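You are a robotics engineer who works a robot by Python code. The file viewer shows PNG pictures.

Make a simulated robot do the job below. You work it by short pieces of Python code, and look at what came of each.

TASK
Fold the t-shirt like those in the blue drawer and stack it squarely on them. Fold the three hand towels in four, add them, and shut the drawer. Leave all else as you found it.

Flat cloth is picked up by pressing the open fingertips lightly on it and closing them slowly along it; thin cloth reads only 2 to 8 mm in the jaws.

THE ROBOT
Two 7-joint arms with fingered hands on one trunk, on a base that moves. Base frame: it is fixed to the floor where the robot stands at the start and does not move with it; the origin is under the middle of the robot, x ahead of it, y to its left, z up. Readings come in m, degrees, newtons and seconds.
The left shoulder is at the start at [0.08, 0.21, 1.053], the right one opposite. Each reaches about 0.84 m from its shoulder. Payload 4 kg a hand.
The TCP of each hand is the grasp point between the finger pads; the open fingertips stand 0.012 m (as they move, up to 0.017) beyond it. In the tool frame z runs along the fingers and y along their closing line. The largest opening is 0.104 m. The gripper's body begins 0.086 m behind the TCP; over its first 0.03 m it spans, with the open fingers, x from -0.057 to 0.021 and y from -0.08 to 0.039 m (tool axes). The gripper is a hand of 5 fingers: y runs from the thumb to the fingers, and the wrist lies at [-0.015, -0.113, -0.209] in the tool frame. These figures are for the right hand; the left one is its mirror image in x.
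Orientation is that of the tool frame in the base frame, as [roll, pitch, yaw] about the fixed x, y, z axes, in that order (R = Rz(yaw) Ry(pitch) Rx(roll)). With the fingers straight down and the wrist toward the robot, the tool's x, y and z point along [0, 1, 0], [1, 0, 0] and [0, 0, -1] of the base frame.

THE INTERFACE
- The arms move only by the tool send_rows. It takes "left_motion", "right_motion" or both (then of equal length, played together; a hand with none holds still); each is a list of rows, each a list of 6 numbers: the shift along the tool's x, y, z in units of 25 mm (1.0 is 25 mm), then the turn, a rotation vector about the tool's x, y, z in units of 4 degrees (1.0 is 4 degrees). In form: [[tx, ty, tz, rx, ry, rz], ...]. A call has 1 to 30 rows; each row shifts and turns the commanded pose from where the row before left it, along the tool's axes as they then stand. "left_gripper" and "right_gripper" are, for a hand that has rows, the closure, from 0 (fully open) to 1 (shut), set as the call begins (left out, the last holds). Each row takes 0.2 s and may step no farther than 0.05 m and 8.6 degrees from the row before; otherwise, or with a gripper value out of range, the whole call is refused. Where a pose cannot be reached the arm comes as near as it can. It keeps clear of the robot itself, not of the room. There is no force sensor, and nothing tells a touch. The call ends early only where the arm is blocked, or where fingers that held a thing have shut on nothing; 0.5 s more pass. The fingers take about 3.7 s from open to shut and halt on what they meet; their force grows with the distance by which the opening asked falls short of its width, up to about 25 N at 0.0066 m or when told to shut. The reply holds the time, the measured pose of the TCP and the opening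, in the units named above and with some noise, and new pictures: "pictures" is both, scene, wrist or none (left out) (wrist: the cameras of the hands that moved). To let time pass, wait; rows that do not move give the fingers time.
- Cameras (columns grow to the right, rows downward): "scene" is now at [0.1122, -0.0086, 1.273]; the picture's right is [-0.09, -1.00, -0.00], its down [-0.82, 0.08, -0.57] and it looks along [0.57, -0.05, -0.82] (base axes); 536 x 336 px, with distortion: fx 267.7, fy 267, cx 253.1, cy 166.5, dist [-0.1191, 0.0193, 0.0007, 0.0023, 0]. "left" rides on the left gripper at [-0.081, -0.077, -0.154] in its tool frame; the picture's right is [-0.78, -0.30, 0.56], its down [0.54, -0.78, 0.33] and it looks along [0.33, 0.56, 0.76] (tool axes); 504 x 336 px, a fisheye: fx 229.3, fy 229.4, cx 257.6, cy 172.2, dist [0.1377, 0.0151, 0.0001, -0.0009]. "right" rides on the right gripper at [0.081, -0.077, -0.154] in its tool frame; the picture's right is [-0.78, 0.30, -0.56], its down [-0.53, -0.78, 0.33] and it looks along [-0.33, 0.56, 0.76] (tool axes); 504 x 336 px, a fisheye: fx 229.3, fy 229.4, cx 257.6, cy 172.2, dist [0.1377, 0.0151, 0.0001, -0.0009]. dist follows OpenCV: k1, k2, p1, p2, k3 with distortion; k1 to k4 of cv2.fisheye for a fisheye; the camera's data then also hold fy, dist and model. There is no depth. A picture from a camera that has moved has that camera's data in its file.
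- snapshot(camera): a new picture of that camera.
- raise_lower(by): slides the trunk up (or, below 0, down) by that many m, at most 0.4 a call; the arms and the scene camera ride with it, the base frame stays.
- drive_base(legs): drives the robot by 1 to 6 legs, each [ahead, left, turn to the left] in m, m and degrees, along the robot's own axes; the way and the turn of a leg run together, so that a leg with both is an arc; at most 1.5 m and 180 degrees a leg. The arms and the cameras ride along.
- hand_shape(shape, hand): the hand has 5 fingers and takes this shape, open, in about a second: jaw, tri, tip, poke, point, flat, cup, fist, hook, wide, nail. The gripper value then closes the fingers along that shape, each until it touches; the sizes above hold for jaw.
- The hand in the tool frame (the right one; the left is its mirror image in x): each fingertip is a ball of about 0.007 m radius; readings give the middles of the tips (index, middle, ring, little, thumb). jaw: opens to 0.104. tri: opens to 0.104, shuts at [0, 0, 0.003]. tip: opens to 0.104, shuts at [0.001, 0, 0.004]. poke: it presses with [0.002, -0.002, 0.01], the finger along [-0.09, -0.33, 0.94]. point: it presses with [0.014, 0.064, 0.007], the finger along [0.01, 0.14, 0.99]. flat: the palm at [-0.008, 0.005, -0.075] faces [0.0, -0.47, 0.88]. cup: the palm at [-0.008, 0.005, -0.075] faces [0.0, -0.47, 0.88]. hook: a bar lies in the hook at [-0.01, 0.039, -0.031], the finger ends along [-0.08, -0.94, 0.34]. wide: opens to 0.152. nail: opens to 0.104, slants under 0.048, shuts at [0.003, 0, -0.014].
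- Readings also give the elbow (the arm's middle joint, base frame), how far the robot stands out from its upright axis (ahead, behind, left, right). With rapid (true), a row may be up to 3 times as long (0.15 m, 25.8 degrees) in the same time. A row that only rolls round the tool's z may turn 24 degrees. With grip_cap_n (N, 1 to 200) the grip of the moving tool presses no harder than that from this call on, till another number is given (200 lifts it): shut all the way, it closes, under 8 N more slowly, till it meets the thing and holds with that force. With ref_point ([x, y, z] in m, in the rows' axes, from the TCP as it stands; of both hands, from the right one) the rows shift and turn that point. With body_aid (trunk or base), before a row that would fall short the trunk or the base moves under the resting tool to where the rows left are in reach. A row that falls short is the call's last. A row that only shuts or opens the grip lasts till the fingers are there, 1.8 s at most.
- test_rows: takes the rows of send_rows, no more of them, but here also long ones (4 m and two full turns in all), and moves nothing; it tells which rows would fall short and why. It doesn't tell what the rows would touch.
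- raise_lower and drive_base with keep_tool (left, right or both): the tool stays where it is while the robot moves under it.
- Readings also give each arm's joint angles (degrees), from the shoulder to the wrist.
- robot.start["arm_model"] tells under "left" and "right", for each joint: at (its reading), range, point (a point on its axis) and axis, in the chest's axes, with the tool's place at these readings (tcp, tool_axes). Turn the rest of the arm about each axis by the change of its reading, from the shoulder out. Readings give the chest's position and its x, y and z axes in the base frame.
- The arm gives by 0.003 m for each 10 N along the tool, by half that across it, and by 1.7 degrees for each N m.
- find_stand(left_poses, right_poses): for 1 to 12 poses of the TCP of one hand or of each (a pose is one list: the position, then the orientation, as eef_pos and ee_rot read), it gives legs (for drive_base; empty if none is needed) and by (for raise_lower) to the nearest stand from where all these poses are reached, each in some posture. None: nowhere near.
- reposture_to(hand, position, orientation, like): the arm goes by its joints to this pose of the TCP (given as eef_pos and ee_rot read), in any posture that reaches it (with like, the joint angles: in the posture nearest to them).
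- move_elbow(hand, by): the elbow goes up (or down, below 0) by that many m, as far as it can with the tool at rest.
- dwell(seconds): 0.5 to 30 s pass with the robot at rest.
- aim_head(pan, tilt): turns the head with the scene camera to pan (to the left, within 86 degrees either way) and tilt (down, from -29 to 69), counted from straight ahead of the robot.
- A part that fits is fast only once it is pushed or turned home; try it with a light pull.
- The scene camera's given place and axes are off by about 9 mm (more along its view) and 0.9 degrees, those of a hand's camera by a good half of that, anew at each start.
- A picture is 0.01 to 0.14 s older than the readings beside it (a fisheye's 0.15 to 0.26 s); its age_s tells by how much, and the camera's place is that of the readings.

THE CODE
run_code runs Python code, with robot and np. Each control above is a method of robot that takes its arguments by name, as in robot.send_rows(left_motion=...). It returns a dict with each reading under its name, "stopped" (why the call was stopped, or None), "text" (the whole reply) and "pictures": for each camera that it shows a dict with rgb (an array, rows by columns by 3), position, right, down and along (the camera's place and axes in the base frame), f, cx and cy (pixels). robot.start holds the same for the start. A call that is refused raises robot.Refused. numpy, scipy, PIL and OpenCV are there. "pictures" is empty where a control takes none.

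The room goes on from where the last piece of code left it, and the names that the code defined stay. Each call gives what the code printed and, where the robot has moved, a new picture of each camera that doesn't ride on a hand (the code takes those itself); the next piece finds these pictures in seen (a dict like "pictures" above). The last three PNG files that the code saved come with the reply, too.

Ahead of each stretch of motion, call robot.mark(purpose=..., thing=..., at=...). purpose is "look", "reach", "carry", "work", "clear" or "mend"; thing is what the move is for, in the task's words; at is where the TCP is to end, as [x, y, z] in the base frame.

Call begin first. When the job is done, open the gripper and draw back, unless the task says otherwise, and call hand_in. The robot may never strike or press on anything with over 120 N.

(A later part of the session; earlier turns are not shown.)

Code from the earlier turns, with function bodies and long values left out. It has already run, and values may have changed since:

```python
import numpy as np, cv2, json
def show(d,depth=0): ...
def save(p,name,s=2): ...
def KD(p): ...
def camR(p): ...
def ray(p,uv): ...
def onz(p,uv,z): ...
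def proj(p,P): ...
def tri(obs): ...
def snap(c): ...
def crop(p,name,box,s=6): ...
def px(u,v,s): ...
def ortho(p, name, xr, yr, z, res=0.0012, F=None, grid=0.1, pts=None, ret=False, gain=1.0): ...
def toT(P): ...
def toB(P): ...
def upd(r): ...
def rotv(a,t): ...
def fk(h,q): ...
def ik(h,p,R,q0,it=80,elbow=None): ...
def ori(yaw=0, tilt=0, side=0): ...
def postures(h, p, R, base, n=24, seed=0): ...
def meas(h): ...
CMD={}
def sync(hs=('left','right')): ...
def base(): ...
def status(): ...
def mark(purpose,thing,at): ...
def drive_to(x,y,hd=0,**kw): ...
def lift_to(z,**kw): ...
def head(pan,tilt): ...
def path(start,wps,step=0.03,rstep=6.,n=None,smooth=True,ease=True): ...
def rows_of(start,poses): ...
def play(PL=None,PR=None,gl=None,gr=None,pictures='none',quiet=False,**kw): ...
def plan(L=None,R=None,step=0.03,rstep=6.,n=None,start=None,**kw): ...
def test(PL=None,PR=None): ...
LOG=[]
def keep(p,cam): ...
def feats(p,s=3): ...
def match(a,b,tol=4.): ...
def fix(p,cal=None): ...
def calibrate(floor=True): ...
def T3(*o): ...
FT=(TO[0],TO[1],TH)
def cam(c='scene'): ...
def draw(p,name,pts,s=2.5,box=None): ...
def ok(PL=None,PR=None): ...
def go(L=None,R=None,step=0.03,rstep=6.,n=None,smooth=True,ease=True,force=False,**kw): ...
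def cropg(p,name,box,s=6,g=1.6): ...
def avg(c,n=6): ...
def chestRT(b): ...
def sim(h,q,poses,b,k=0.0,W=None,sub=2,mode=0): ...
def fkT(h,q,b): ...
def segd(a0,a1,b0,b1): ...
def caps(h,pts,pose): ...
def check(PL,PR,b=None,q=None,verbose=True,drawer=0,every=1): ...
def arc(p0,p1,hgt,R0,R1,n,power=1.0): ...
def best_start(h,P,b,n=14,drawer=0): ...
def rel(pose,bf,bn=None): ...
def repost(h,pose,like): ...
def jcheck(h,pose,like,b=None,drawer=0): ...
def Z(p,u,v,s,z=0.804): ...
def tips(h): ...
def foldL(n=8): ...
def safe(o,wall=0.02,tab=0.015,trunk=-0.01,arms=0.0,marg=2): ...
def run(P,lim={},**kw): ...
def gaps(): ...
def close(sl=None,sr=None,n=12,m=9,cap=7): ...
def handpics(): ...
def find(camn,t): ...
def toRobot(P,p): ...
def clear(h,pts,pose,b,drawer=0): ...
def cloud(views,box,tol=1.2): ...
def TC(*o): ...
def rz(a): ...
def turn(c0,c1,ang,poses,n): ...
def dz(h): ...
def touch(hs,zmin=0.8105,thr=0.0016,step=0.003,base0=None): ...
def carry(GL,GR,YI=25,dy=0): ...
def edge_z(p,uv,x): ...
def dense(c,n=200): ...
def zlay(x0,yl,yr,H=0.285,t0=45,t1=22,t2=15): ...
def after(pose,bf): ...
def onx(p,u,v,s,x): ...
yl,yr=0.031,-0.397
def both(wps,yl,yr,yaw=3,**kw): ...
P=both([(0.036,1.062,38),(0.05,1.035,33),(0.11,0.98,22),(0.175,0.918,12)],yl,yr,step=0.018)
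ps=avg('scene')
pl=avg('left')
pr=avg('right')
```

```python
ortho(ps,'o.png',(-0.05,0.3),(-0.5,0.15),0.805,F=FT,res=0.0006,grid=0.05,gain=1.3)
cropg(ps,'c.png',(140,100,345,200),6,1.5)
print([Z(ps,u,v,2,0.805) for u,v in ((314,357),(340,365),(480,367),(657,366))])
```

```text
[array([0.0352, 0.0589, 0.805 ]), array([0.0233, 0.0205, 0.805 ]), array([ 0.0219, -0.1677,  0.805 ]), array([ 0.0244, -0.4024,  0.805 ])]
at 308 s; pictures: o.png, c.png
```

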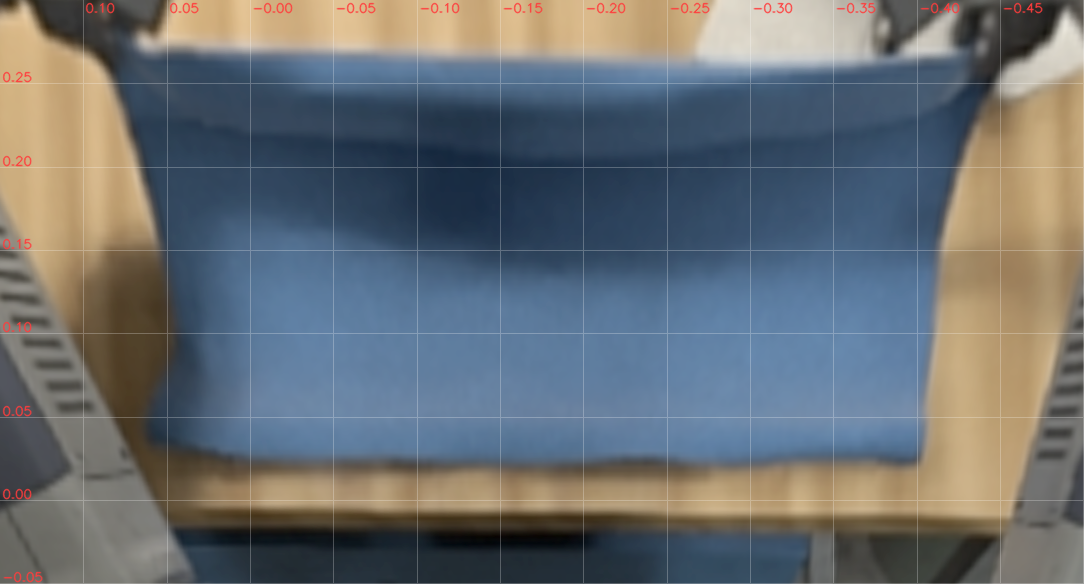

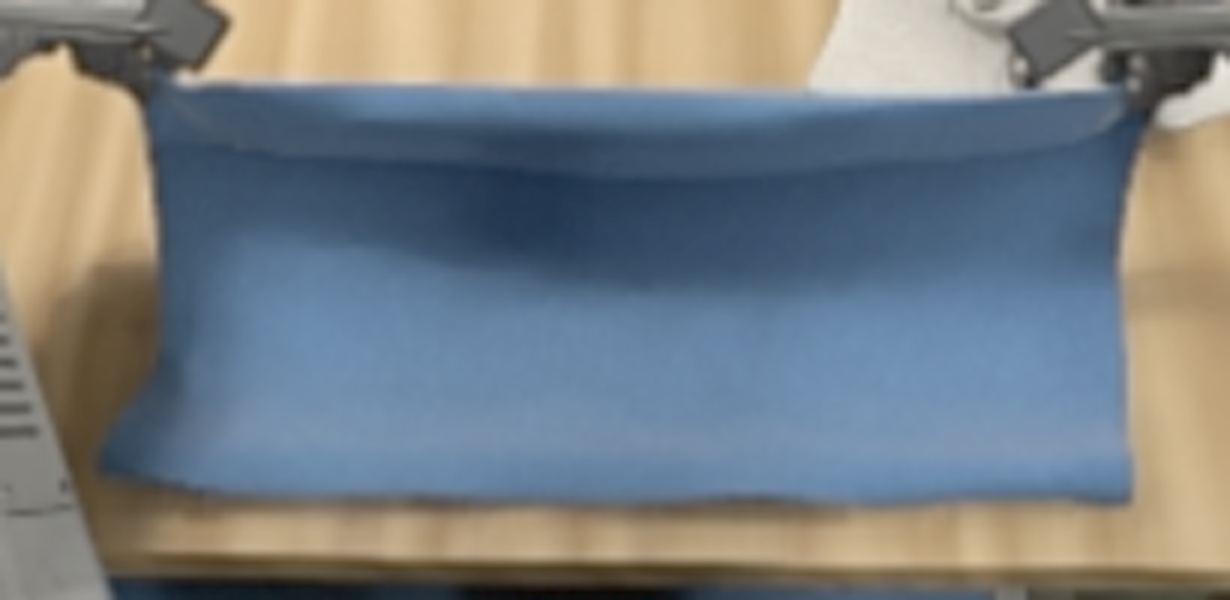

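```python
yl,yr=0.034,-0.393
P=both([(0.13,0.912,6),(0.08,0.888,0),(0.047,0.852,-6)],yl,yr,step=0.018)
mark('work','blue hand towel, first fold',(0.055,-0.18,0.82))
run(P)
status(); gaps()
ps=avg('scene'); pl=avg('left'); pr=avg('right')
save(pl,'l.png',2); save(pr,'r.png',2); cropg(ps,'c.png',(120,110,365,220),5,1.5)
```

```text
left {'err': 0.0, 'wall': 0.464, 'tab': 0.092, 'trunk': 0.154, 'marg': 29, 'dq': 3, 'q': [-21, 14, 36, 104, 1, -86, -19], 'elb': [-0.291, -0.032, 0.926]}
right {'err': 0.0, 'wall': 0.563, 'tab': 0.092, 'trunk': 0.155, 'marg': 30, 'dq': 3, 'q': [-18, 12, 19, 105, -1, -85, -5], 'elb': [-0.304, -0.399, 0.923]}
arms 0.219
t 310.8 base [-0.421 -0.21  -0.2    1.22 ] stands [0.52, 0.27, 0.31, 0.29]
left [0.0469 0.0327 0.8519] z [-0.1   0.   -0.99] y [ 0.99 -0.05 -0.1 ] w 0.0 err [-0.0001 -0.0013 -0.0001] q [-21, 13, 36, 105, 2, -86, -18] elb [-0.29 -0.03  0.92]
right [ 0.0468 -0.3941  0.8516] z [-0.1  -0.   -0.99] y [ 0.99  0.05 -0.1 ] w 0.0 err [-0.0002 -0.0011 -0.0004] q [-18, 11, 18, 106, -1, -85, -4] elb [-0.31 -0.4   0.92]
left gap idx/mid-thumb 0.0118 0.0119 dz -0.0001 | right gap idx/mid-thumb 0.0114 0.0131 dz -0.0004 |
at 311 s; pictures: scene, l.png, r.png, c.png
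```

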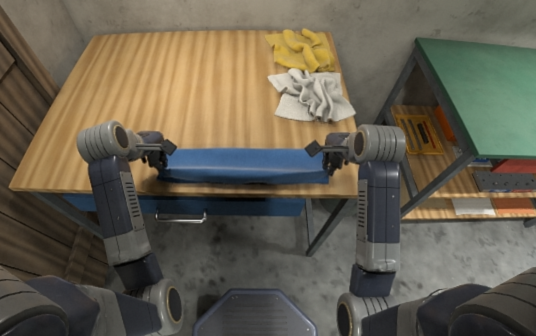

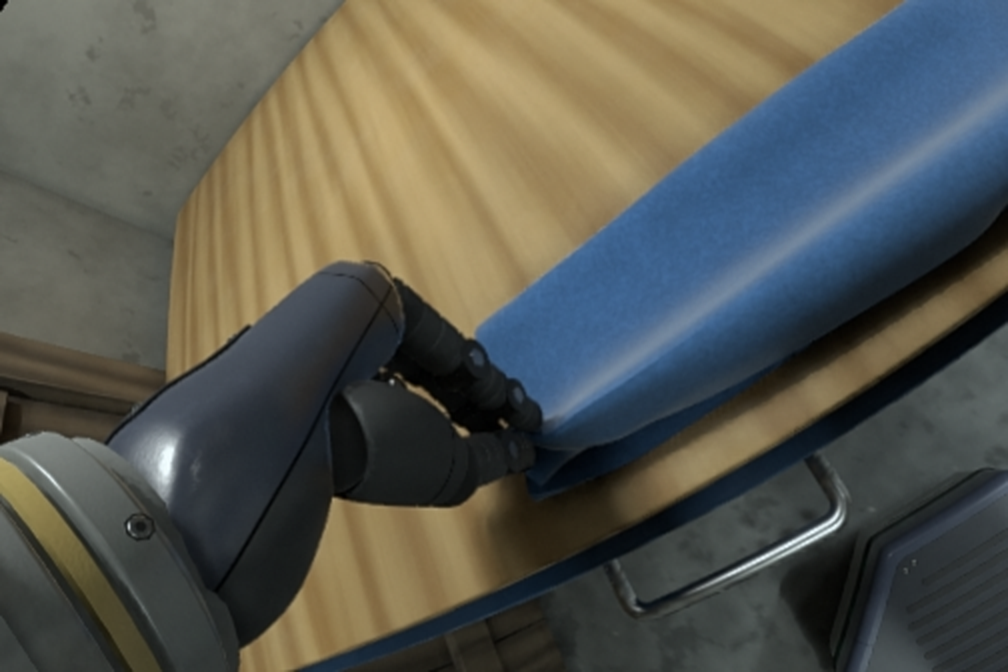

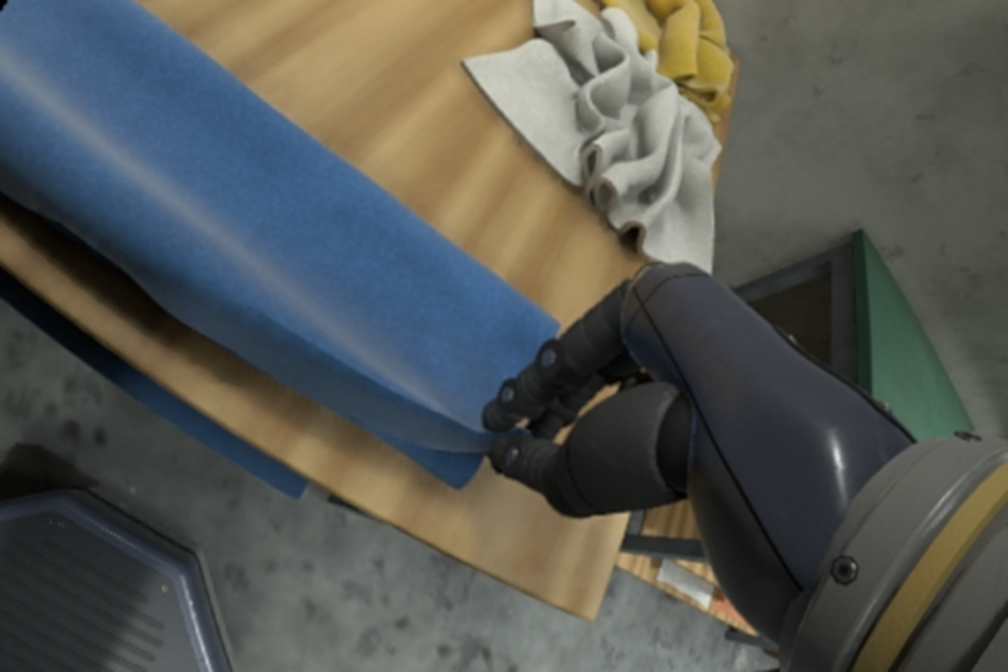

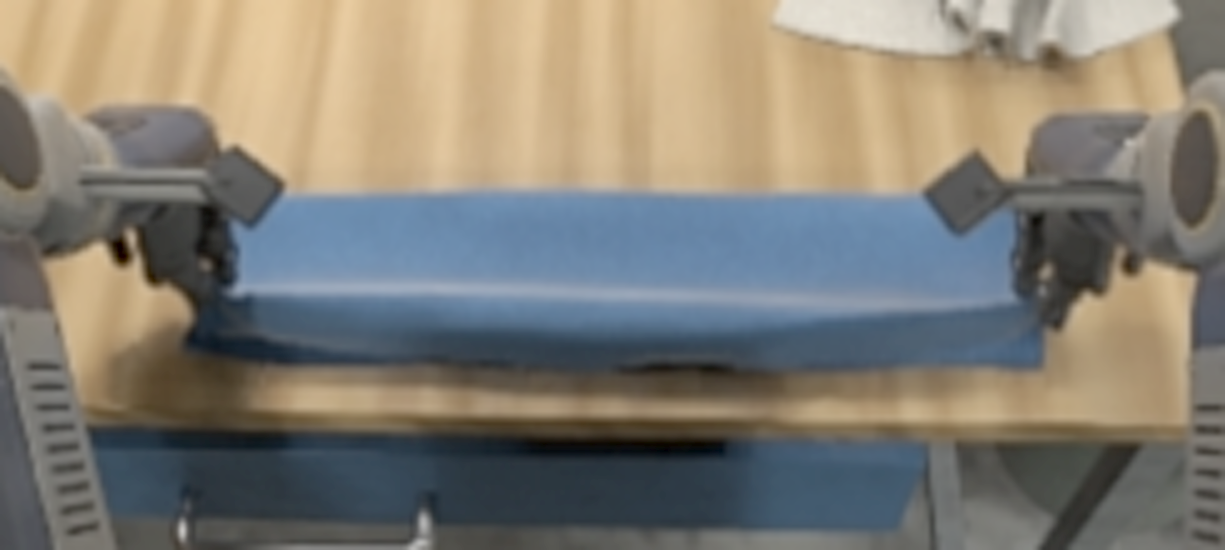

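```python
P=both([(0.052,0.836,-6),(0.060,0.822,-6)],yl,yr,step=0.009)
run(P)
status(); gaps()
ps=avg('scene'); pl=avg('left'); pr=avg('right')
save(pl,'l.png',2); save(pr,'r.png',2); cropg(ps,'c.png',(120,110,365,220),5,1.5)
```

```text
left {'err': 0.0, 'wall': 0.466, 'tab': 0.062, 'trunk': 0.154, 'marg': 30, 'dq': 2, 'q': [-20, 14, 35, 98, 2, -80, -19], 'elb': [-0.294, -0.029, 0.925]}
right {'err': 0.0, 'wall': 0.649, 'tab': 0.062, 'trunk': 0.155, 'marg': 31, 'dq': 2, 'q': [-17, 11, 18, 99, -1, -79, -5], 'elb': [-0.306, -0.401, 0.923]}
arms 0.224
t 312.2 base [-0.421 -0.21  -0.2    1.22 ] stands [0.53, 0.27, 0.31, 0.29]
left [0.0593 0.0322 0.8237] z [-0.1   0.   -0.99] y [ 0.99 -0.05 -0.1 ] w 0.0 err [-0.0007 -0.0018  0.0017] q [-21, 13, 35, 99, 2, -80, -18] elb [-0.3  -0.03  0.92]
right [ 0.059  -0.3939  0.8238] z [-0.1  -0.   -0.99] y [ 0.99  0.05 -0.1 ] w 0.0 err [-0.001  -0.0009  0.0018] q [-17, 11, 18, 100, -1, -79, -4] elb [-0.31 -0.4   0.92]
left gap idx/mid-thumb 0.0118 0.0119 dz 0.0017 | right gap idx/mid-thumb 0.0112 0.0131 dz 0.0018 |
at 312 s; pictures: scene, l.png, r.png, c.png
```

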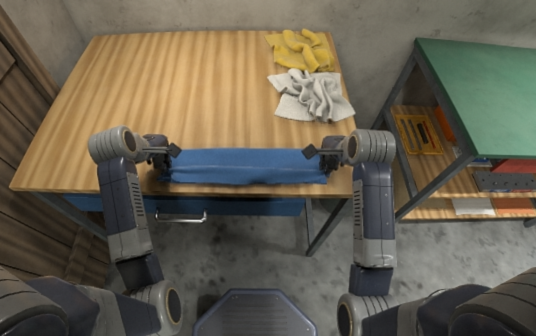

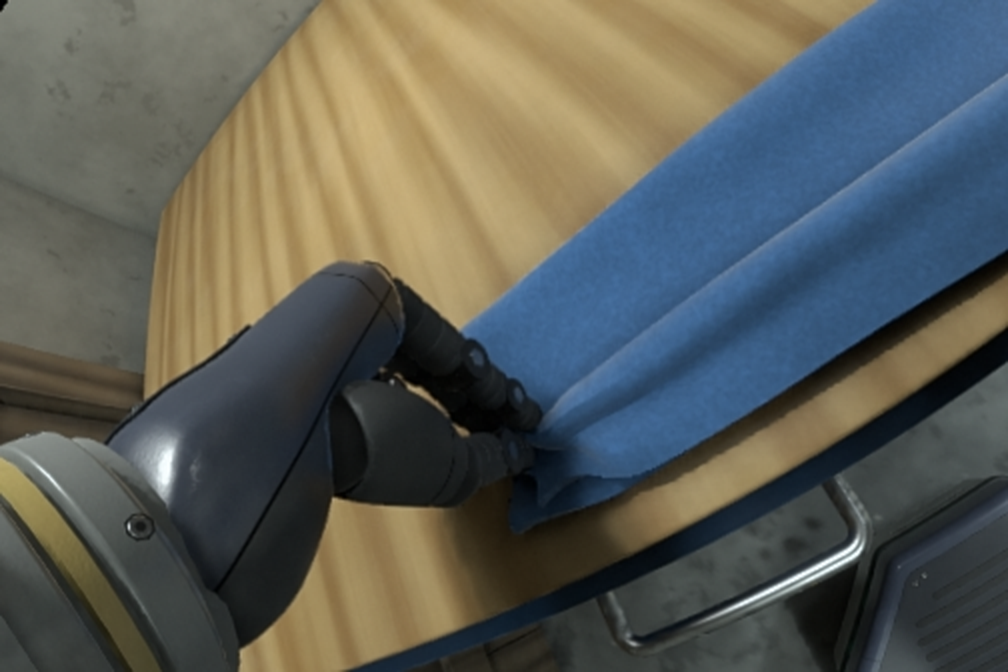

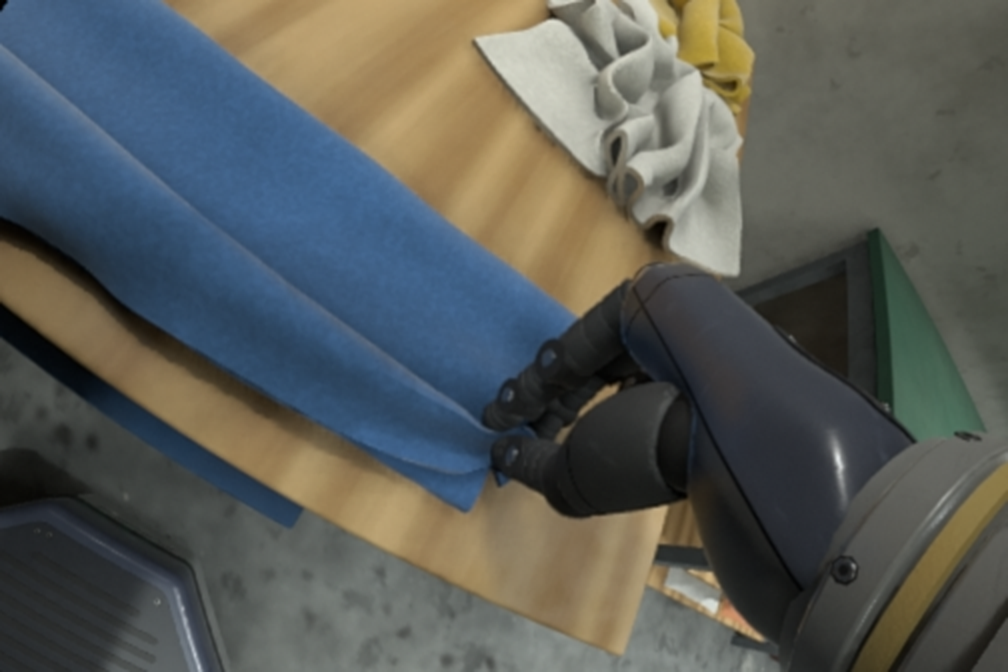

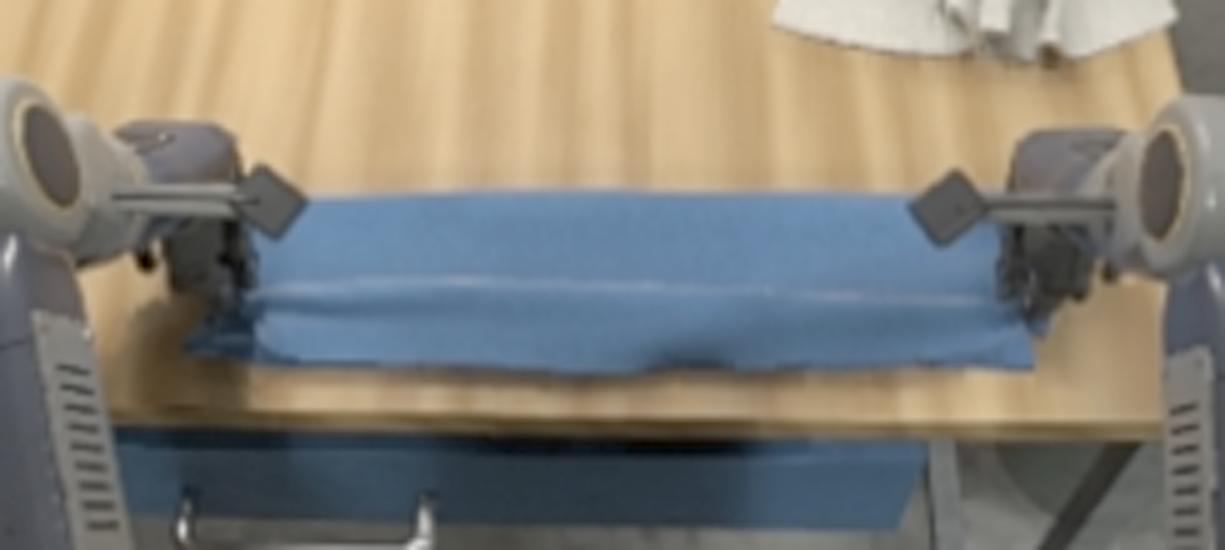

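```python
mark('clear','blue hand towel',(0.05,-0.18,0.90))
P=both([(0.059,0.826,-6)],yl,yr,n=6)
play(*P,gl=0.6,gr=0.6,grip_cap_n=200)
gaps()
P=both([(0.058,0.85,-3),(0.05,0.90,0)],yl,yr,step=0.025)
run(P)
status()
ps=avg('scene'); pl=avg('left'); pr=avg('right')
save(pl,'l.png',2); save(pr,'r.png',2); ortho(ps,'o.png',(-0.05,0.25),(-0.5,0.15),0.808,F=FT,res=0.0006,grid=0.05,gain=1.3)
```

```text
left gap idx/mid-thumb 0.0576 0.0573 dz 0.0004 | right gap idx/mid-thumb 0.0569 0.0573 dz 0.0006 | 
left {'err': 0.0, 'wall': 0.465, 'tab': 0.078, 'trunk': 0.154, 'marg': 26, 'dq': 4, 'q': [-20, 15, 35, 111, 3, -89, -19], 'elb': [-0.285, -0.032, 0.927]}
right {'err': 0.0, 'wall': 0.652, 'tab': 0.078, 'trunk': 0.15, 'marg': 28, 'dq': 4, 'q': [-17, 13, 18, 112, -1, -87, -5], 'elb': [-0.299, -0.399, 0.924]}
arms 0.224
t 316.4 base [-0.421 -0.21  -0.2    1.22 ] stands [0.53, 0.27, 0.31, 0.29]
left [0.0498 0.0339 0.9006] z [ 0. -0. -1.] y [ 1.   -0.05  0.  ] w 0.0405 err [-0.0002 -0.0001  0.0006] q [-22, 15, 38, 112, 3, -89, -20] elb [-0.29 -0.03  0.93]
right [ 0.0491 -0.3934  0.9   ] z [ 0.  0. -1.] y [1.   0.05 0.  ] w 0.0408 err [-0.0009 -0.0004  0.    ] q [-17, 12, 18, 113, -1, -88, -5] elb [-0.3  -0.4   0.92]
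at 316 s; pictures: scene, l.png, r.png, o.png
```

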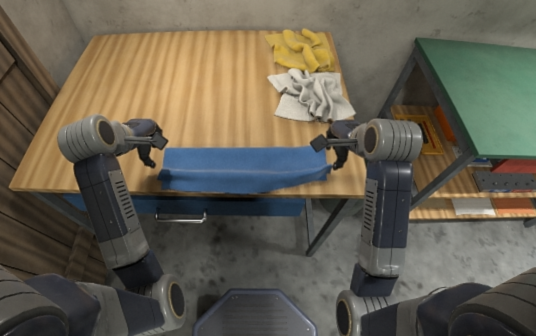

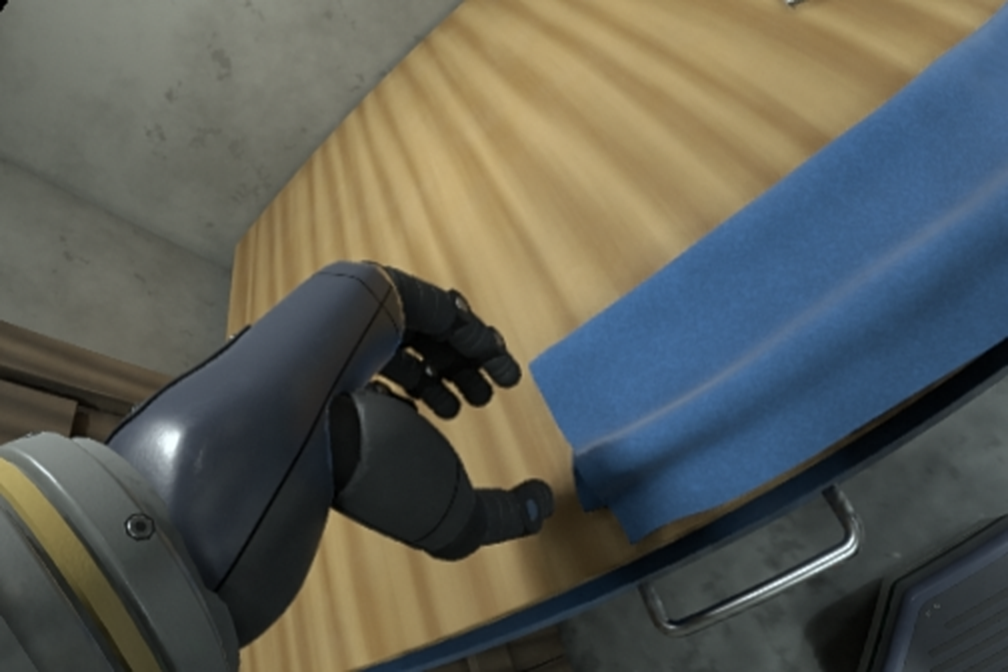

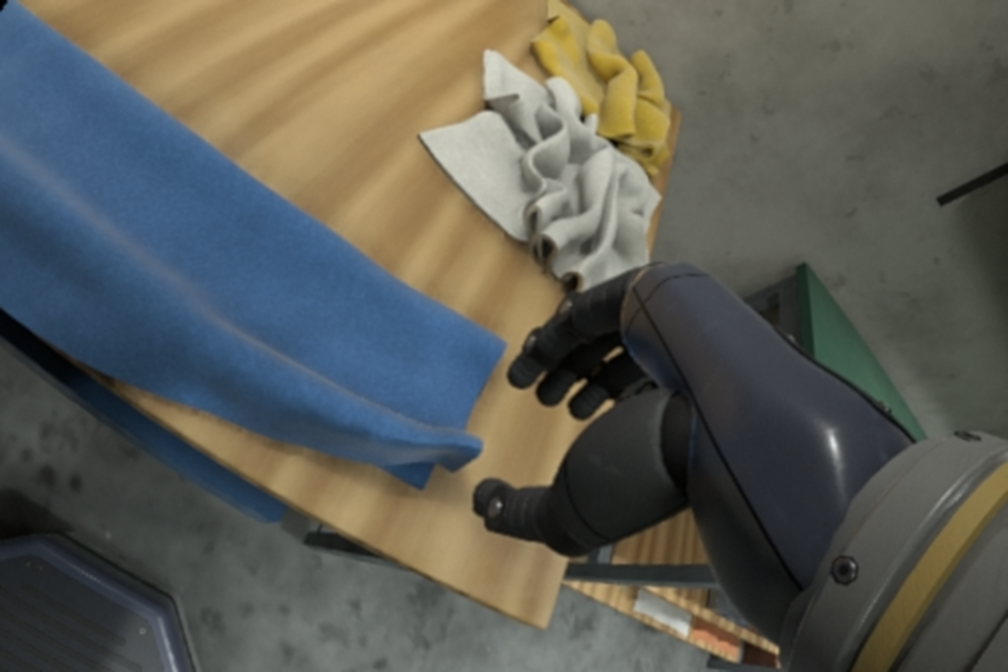

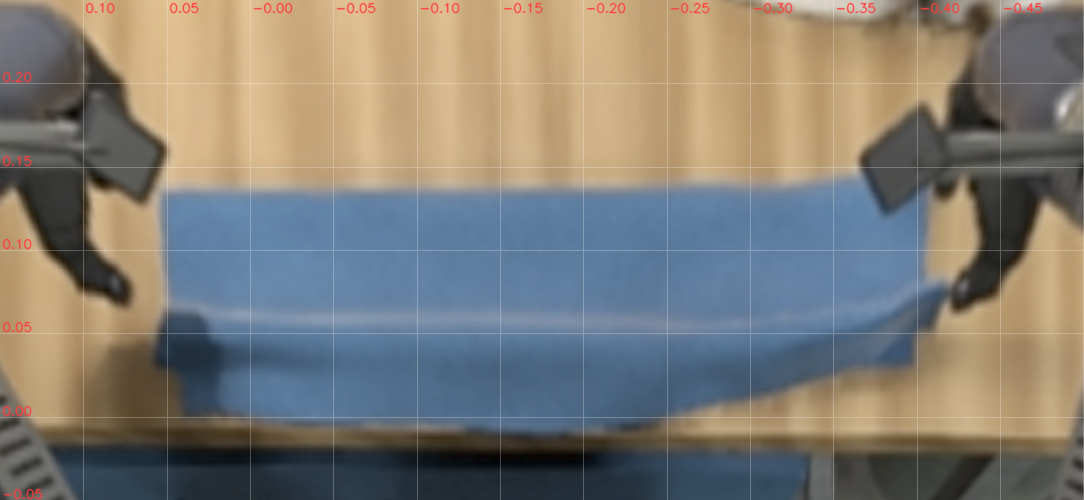

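```python
pl=avg('left',10); pr=avg('right',10)
cropg(pl,'l.png',(255,165,385,285),8,1.9); cropg(pr,'r.png',(140,155,270,260),8,1.9)
cropg(ps,'c.png',(145,135,345,205),6,1.5)
print(len(LOG), type(LOG))
```

```text
159 <class 'list'>
at 316 s; pictures: l.png, r.png, c.png
```

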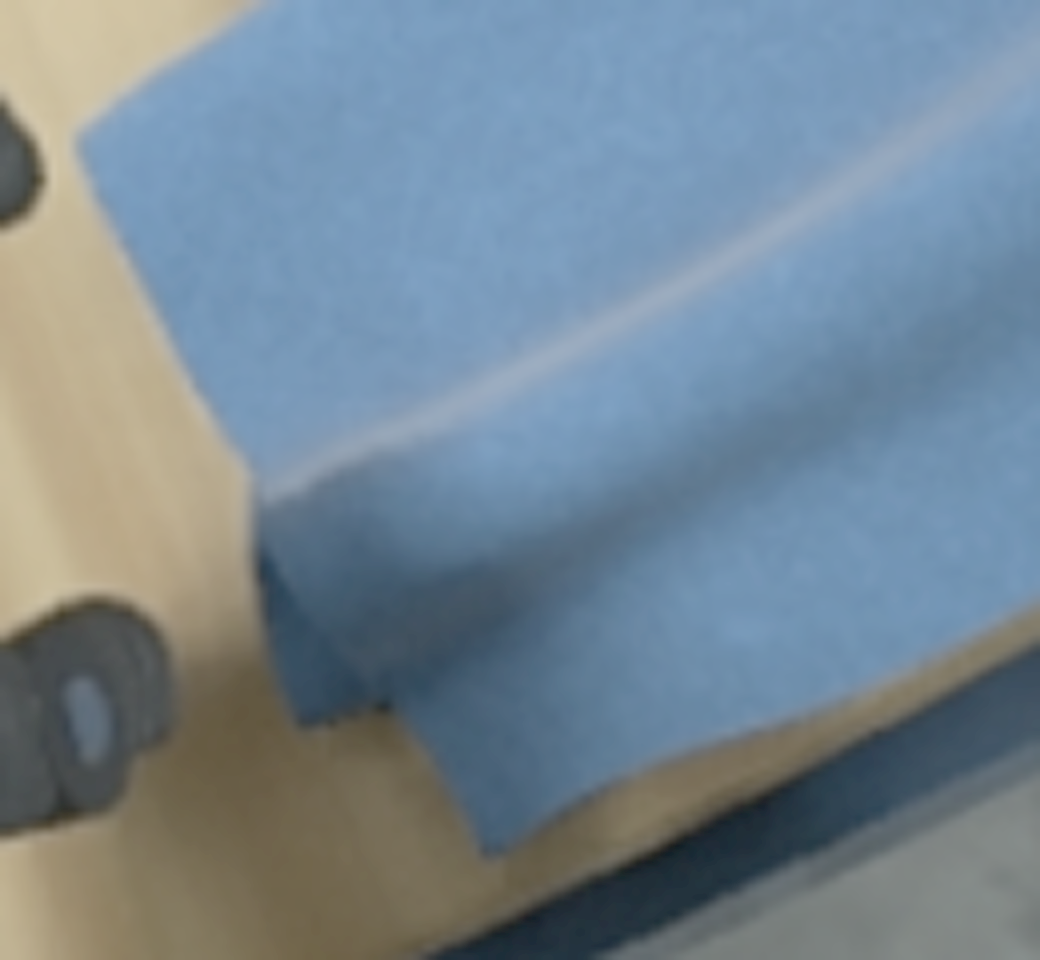

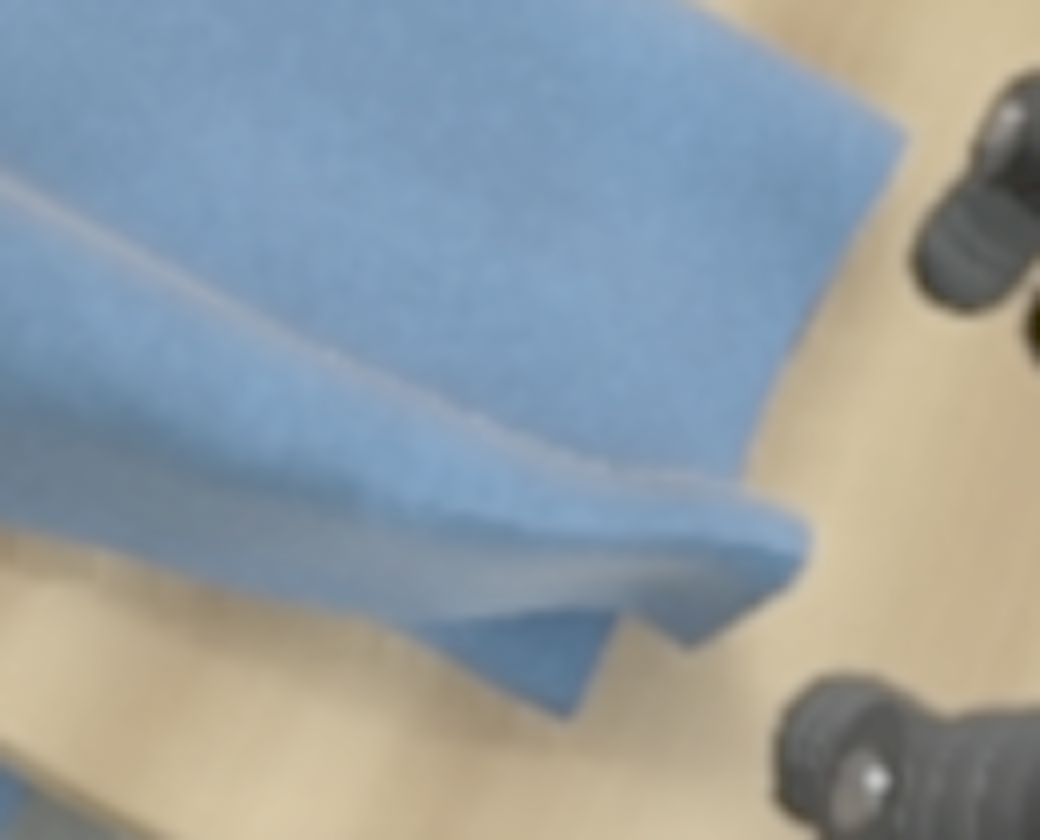

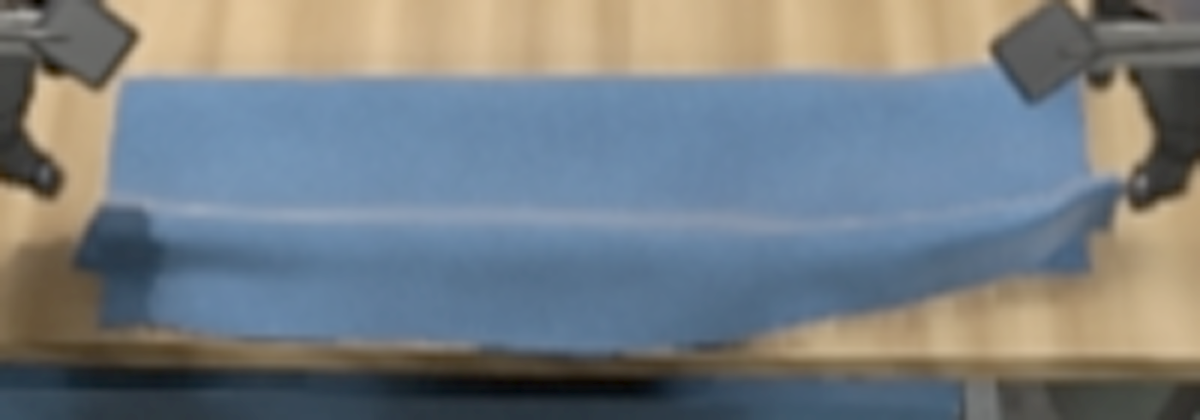

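```python
for n,a,b,pc in [('low L',(293.1,255.3),(158,179.2),pl),('top L',(316.5,271.9),(161.7,189.2),pl),('ridge L',(287.3,228.1),(162.5,168.8),pl),('fold L',(264.4,183.1),(165.3,148),pl),
               ('low R',(211,244.8),(326.7,180),pr),('top R',(226.3,236.3),(330.3,173.3),pr),('ridge R',(241.3,222.5),(332,165.8),pr)]:
    print(n,T3((pc,*a,1),(ps,*b,1)), Z(pc,*a,1,0.805))
print(Z(pr,908/8+140,135/8+155,1,0.81))
for i in range(len(LOG)-14,len(LOG)): print(i,LOG[i]['cam'] if isinstance(LOG[i],dict) else type(LOG[i]), end=' | ')
```

```text
low L (array([0.0267, 0.0516, 0.815 ]), [[0.6, -0.3], [-0.3, -0.0]]) [0.0291 0.0564 0.805 ]
top L (array([1.000e-04, 3.780e-02, 8.085e-01]), [[0.0, -0.0], [-0.0, -0.0]]) [6.00e-04 3.90e-02 8.05e-01]
ridge L (array([0.0559, 0.0429, 0.8203]), [[0.4, -0.3], [-0.2, -0.0]]) [0.0616 0.0493 0.805 ]
fold L (array([0.1165, 0.0424, 0.832 ]), [[0.0, -0.1], [-0.0, 0.0]]) [0.1344 0.0531 0.805 ]
low R (array([ 0.0332, -0.3996,  0.8035]), [[0.5, 0.2], [-0.2, 0.0]]) [ 0.0326 -0.3984  0.805 ]
top R (array([ 0.0489, -0.4094,  0.8121]), [[0.6, 0.1], [-0.3, 0.1]]) [ 0.051  -0.4113  0.805 ]
ridge R (array([ 0.0741, -0.4192,  0.8108]), [[-0.4, -0.0], [0.2, -0.1]]) [ 0.0769 -0.4222  0.805 ]
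[ 0.1492 -0.4067  0.81  ]
145 scene | 146 left | 147 right | 148 scene | 149 left | 150 right | 151 scene | 152 left | 153 right | 154 scene | 155 left | 156 right | 157 left | 158 right |
at 316 s; pictures: none, as the robot has not moved
```

```python
ortho(ps,'o1.png',(0.15,0.55),(-0.6,-0.18),0.806,F=FT,res=0.0005,grid=0.05,gain=1.0)
ortho(pr,'o2.png',(0.15,0.55),(-0.6,-0.18),0.806,F=FT,res=0.0005,grid=0.05,gain=1.0)
cropg(pr,'r.png',(200,0,350,150),6,1.0)
```

```text
at 316 s; pictures: o1.png, o2.png, r.png
```

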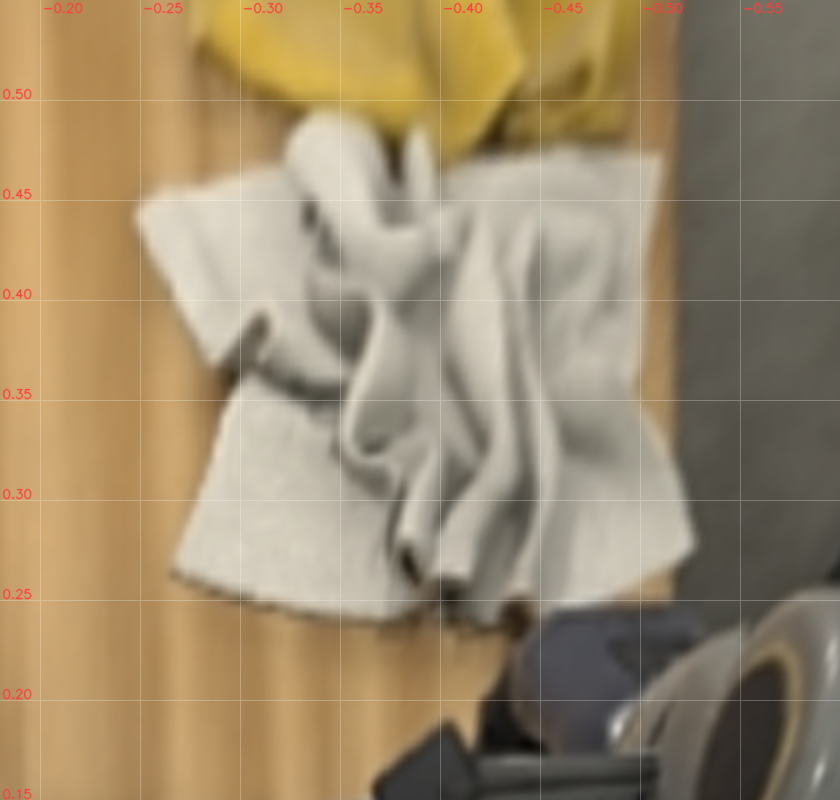

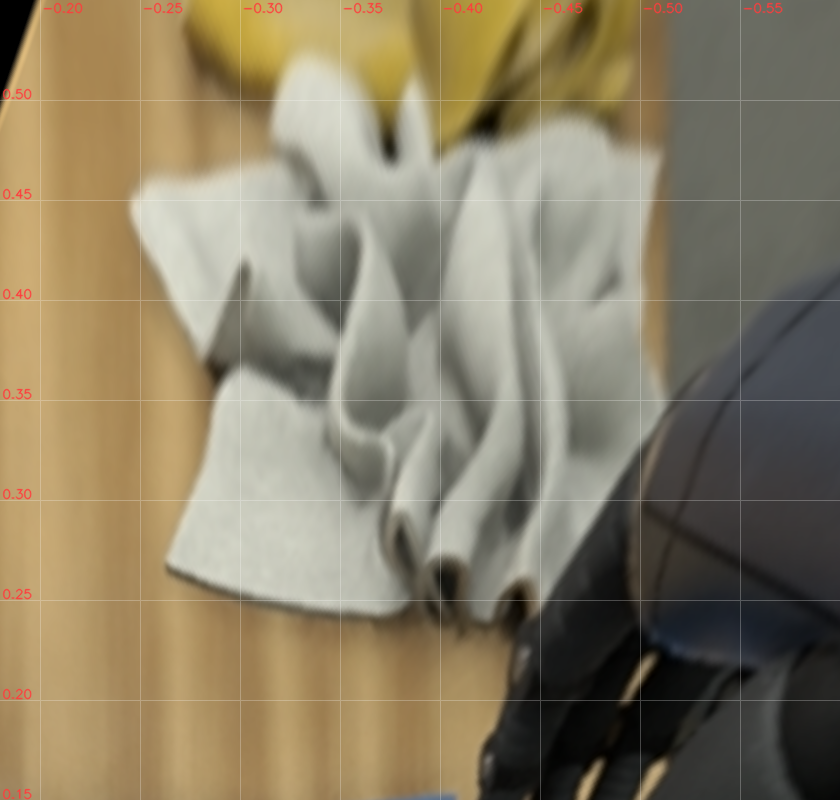

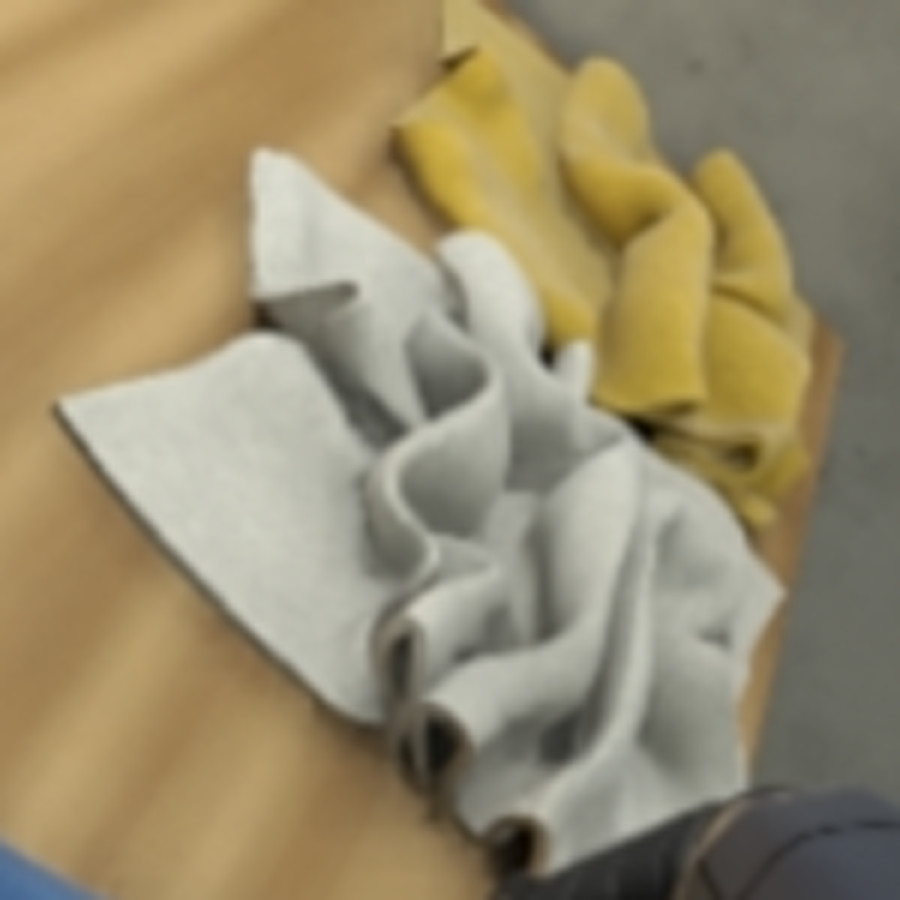

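```python
def pinch_at(corner,yaw,side,ins=0.008,lat=0.02,half=0.0275):
    a=np.radians(yaw); n=np.array([np.cos(a),np.sin(a)]); t=np.array([-np.sin(a),np.cos(a)])*(-1 if side=='left' else 1)
    return np.array(corner)+n*(ins+half)+t*lat
WL=pinch_at((0.264,-0.265),-18,'left'); WR=pinch_at((0.277,-0.527),23,'right',lat=0.022)
print(WL,WR)
for bf in [(-0.33,-0.34,0,1.22),(-0.31,-0.34,0,1.22)]:
    L_=[((*WL,0.88),ori(-18)),((*WL,0.814),ori(-18)),((WL[0]-0.01,WL[1],0.86),ori(-16,5)),((0.22,-0.2,0.98),ori(-10,25)),((0.16,-0.065,1.09),ori(-4,42)),((0.31,-0.065,0.92),ori(-3,15)),((0.21,-0.065,0.824),ori(-3,-6))]
    R_=[((*WR,0.88),ori(23)),((*WR,0.814),ori(23)),((WR[0]-0.01,WR[1],0.86),ori(20,5)),((0.22,-0.49,0.98),ori(10,25)),((0.16,-0.495,1.09),ori(4,42)),((0.31,-0.495,0.92),ori(3,15)),((0.21,-0.495,0.824),ori(3,-6))]
    P=plan(L=L_,R=R_,start={h:after(CMD[h],bf) for h in('left','right')})
    print(bf); o=check(*P,b=bf)
```

```text
[ 0.29158217 -0.29499123] [ 0.30108184 -0.49287794]
(-0.33, -0.34, 0, 1.22)
left {'err': 0.0, 'wall': 0.422, 'tab': 0.052, 'trunk': 0.137, 'marg': 17, 'dq': 9, 'q': [-12, 26, 34, 84, -1, -78, -26], 'elb': [-0.138, -0.164, 0.944]}
right {'err': 0.0, 'wall': 0.412, 'tab': 0.055, 'trunk': 0.098, 'marg': 13, 'dq': 9, 'q': [-19, 23, 18, 85, -6, -76, -3], 'elb': [-0.161, -0.511, 0.937]}
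arms 0.052
(-0.31, -0.34, 0, 1.22)
left {'err': 0.0, 'wall': 0.422, 'tab': 0.053, 'trunk': 0.126, 'marg': 14, 'dq': 8, 'q': [-13, 23, 35, 88, 0, -79, -26], 'elb': [-0.135, -0.164, 0.938]}
right {'err': 0.0, 'wall': 0.412, 'tab': 0.052, 'trunk': 0.085, 'marg': 9, 'dq': 8, 'q': [-19, 19, 18, 90, -5, -77, -2], 'elb': [-0.159, -0.517, 0.931]}
arms 0.052
at 316 s; pictures: none, as the robot has not moved
```

```python
mark('reach','white hand towel',((WL[0]+WR[0])/2,(WL[1]+WR[1])/2,0.814))
drive_to(-0.33,-0.34,0); sync()
P=plan(L=[((0.24,-0.24,0.90),ori(-12)),((*WL,0.85),ori(-18))],R=[((0.25,-0.505,0.90),ori(16)),((*WR,0.85),ori(23))],step=0.025)
run(P); status()
pl=avg('left'); pr=avg('right')
def foot(h,z=0.806):
    p,R=meas(h); T=tips(h); return [np.r_[(p+R@t)[:2],z] for t in T]
for h,pc in (('left',pl),('right',pr)):
    c=meas(h)[0]
    ortho(pc,h+'.png',(c[0]-0.09,c[0]+0.09),(c[1]-0.09,c[1]+0.09),0.806,F=FT,res=0.00025,grid=0.02,pts=foot(h))
    print(h,np.round(foot(h),3)[[0,1,4],:2])
```

```text
left {'err': 0.0, 'wall': 0.422, 'tab': 0.088, 'trunk': 0.155, 'marg': 26, 'dq': 7, 'q': [-29, 40, 25, 64, -8, -65, -13], 'elb': [-0.101, -0.222, 0.981]}
right {'err': 0.0, 'wall': 0.412, 'tab': 0.088, 'trunk': 0.153, 'marg': 28, 'dq': 5, 'q': [-8, 39, 16, 65, 8, -70, -30], 'elb': [-0.084, -0.517, 0.975]}
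arms 0.052
t 321.2 base [-0.333 -0.34   0.3    1.221] stands [0.7, 0.27, 0.3, 0.28]
left [ 0.2916 -0.2958  0.85  ] z [ 0.  0. -1.] y [ 0.95 -0.31  0.  ] w 0.0405 err [ 0.     -0.0008  0.    ] q [-30, 39, 25, 66, -8, -66, -12] elb [-0.1  -0.22  0.98]
right [ 0.3011 -0.4933  0.8504] z [ 0. -0. -1.] y [0.92 0.39 0.  ] w 0.0408 err [ 0.0001 -0.0004  0.0004] q [-8, 38, 15, 67, 8, -71, -30] elb [-0.09 -0.52  0.97]
left [[ 0.317 -0.31 ]
 [ 0.322 -0.293]
 [ 0.264 -0.287]]
right [[ 0.324 -0.477]
 [ 0.331 -0.492]
 [ 0.274 -0.504]]
at 321 s; pictures: scene, left.png, right.png
```

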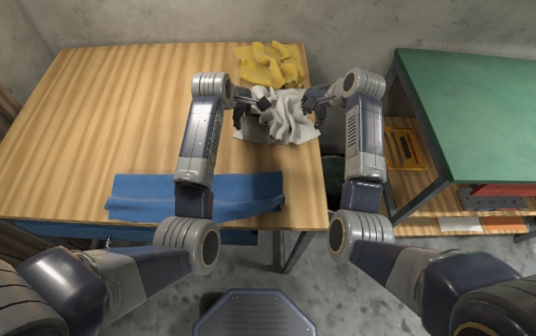

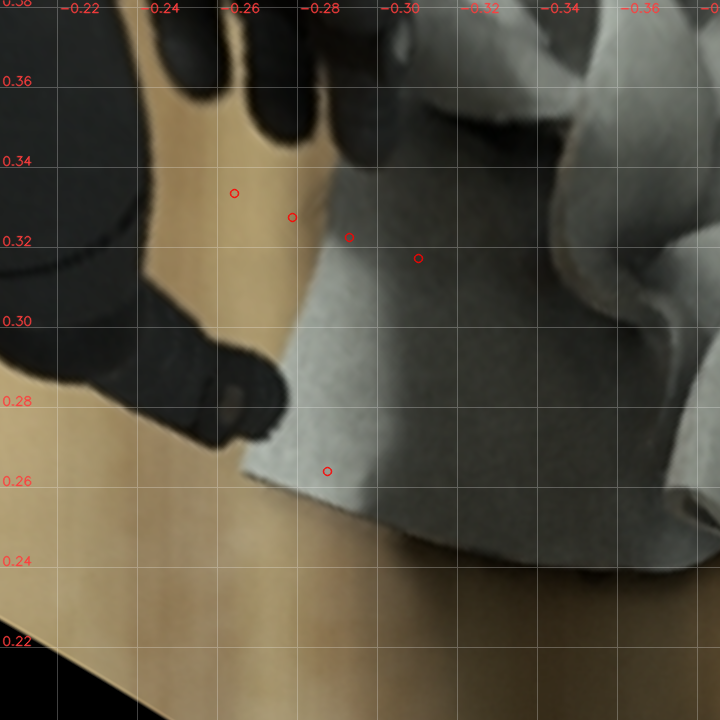

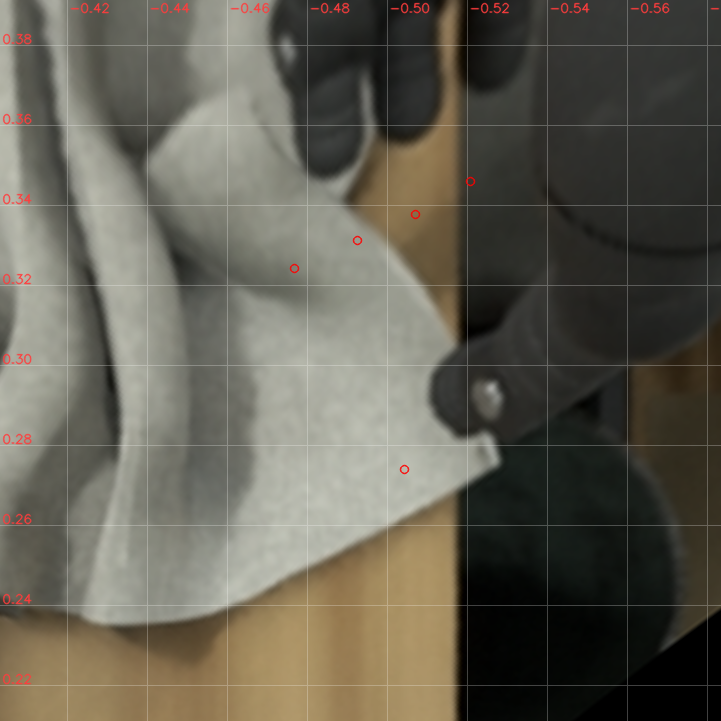

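```python
WR=np.array([0.297,-0.490])
P=plan(L=[((*WL,0.825),ori(-18)),((*WL,0.8125),ori(-18))],R=[((*WR,0.825),ori(23)),((*WR,0.8125),ori(23))],step=0.01)
run(P); gaps(); handpics()
```

```text
left {'err': 0.0, 'wall': 0.422, 'tab': 0.05, 'trunk': 0.16, 'marg': 51, 'dq': 3, 'q': [-28, 39, 25, 59, -7, -59, -13], 'elb': [-0.107, -0.217, 0.975]}
right {'err': 0.0, 'wall': 0.413, 'tab': 0.05, 'trunk': 0.184, 'marg': 46, 'dq': 2, 'q': [-8, 36, 16, 62, 9, -64, -31], 'elb': [-0.096, -0.519, 0.967]}
arms 0.049
left gap idx/mid-thumb 0.0576 0.0573 dz 0.0011 | right gap idx/mid-thumb 0.0568 0.0573 dz 0.003 |
at 323 s; pictures: scene, h.png
```

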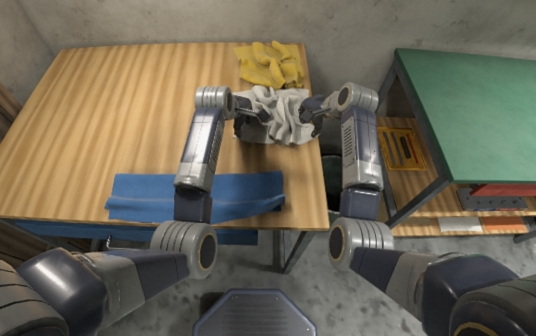

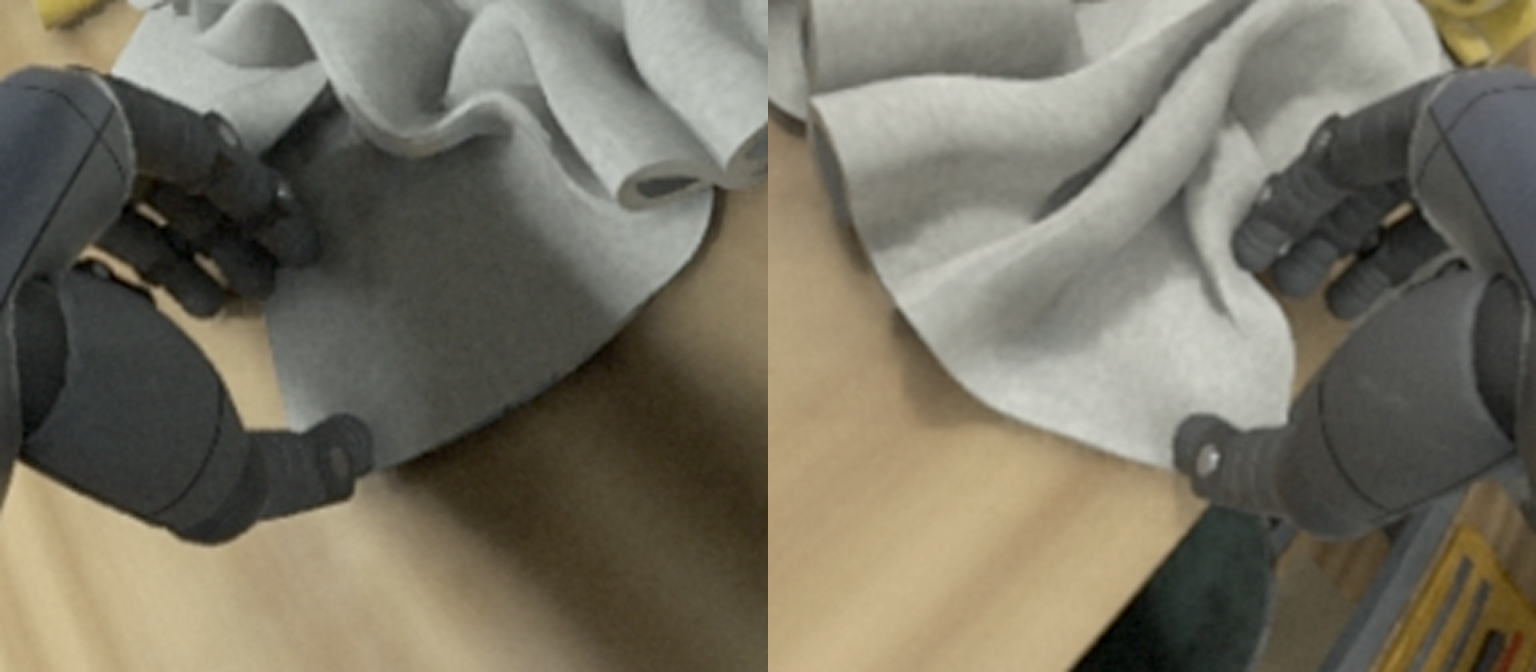

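```python
mark('work','white hand towel, pinching its corners',((WL[0]+WR[0])/2,(WL[1]+WR[1])/2,0.85))
P=plan(L=[((*WL,0.8115),ori(-18))],n=1); play(*P)
close(0.012,0.010); gaps()
pL,pR=CMD['left'][0],CMD['right'][0]
P=plan(L=[((pL[0]-0.008,pL[1]+0.008,0.852),ori(-17,2))],R=[((pR[0]-0.008,pR[1],0.852),ori(22,2))],step=0.012)
play(*P,gl=1,gr=1,grip_cap_n=18); gaps(); handpics()
```

```text
left gap idx/mid-thumb 0.0161 0.0171 dz 0.0023 | right gap idx/mid-thumb 0.0213 0.0212 dz 0.0039 | 
left gap idx/mid-thumb 0.0156 0.0141 dz 0.0001 | right gap idx/mid-thumb 0.0183 0.02 dz 0.0 |
at 328 s; pictures: scene, h.png
```

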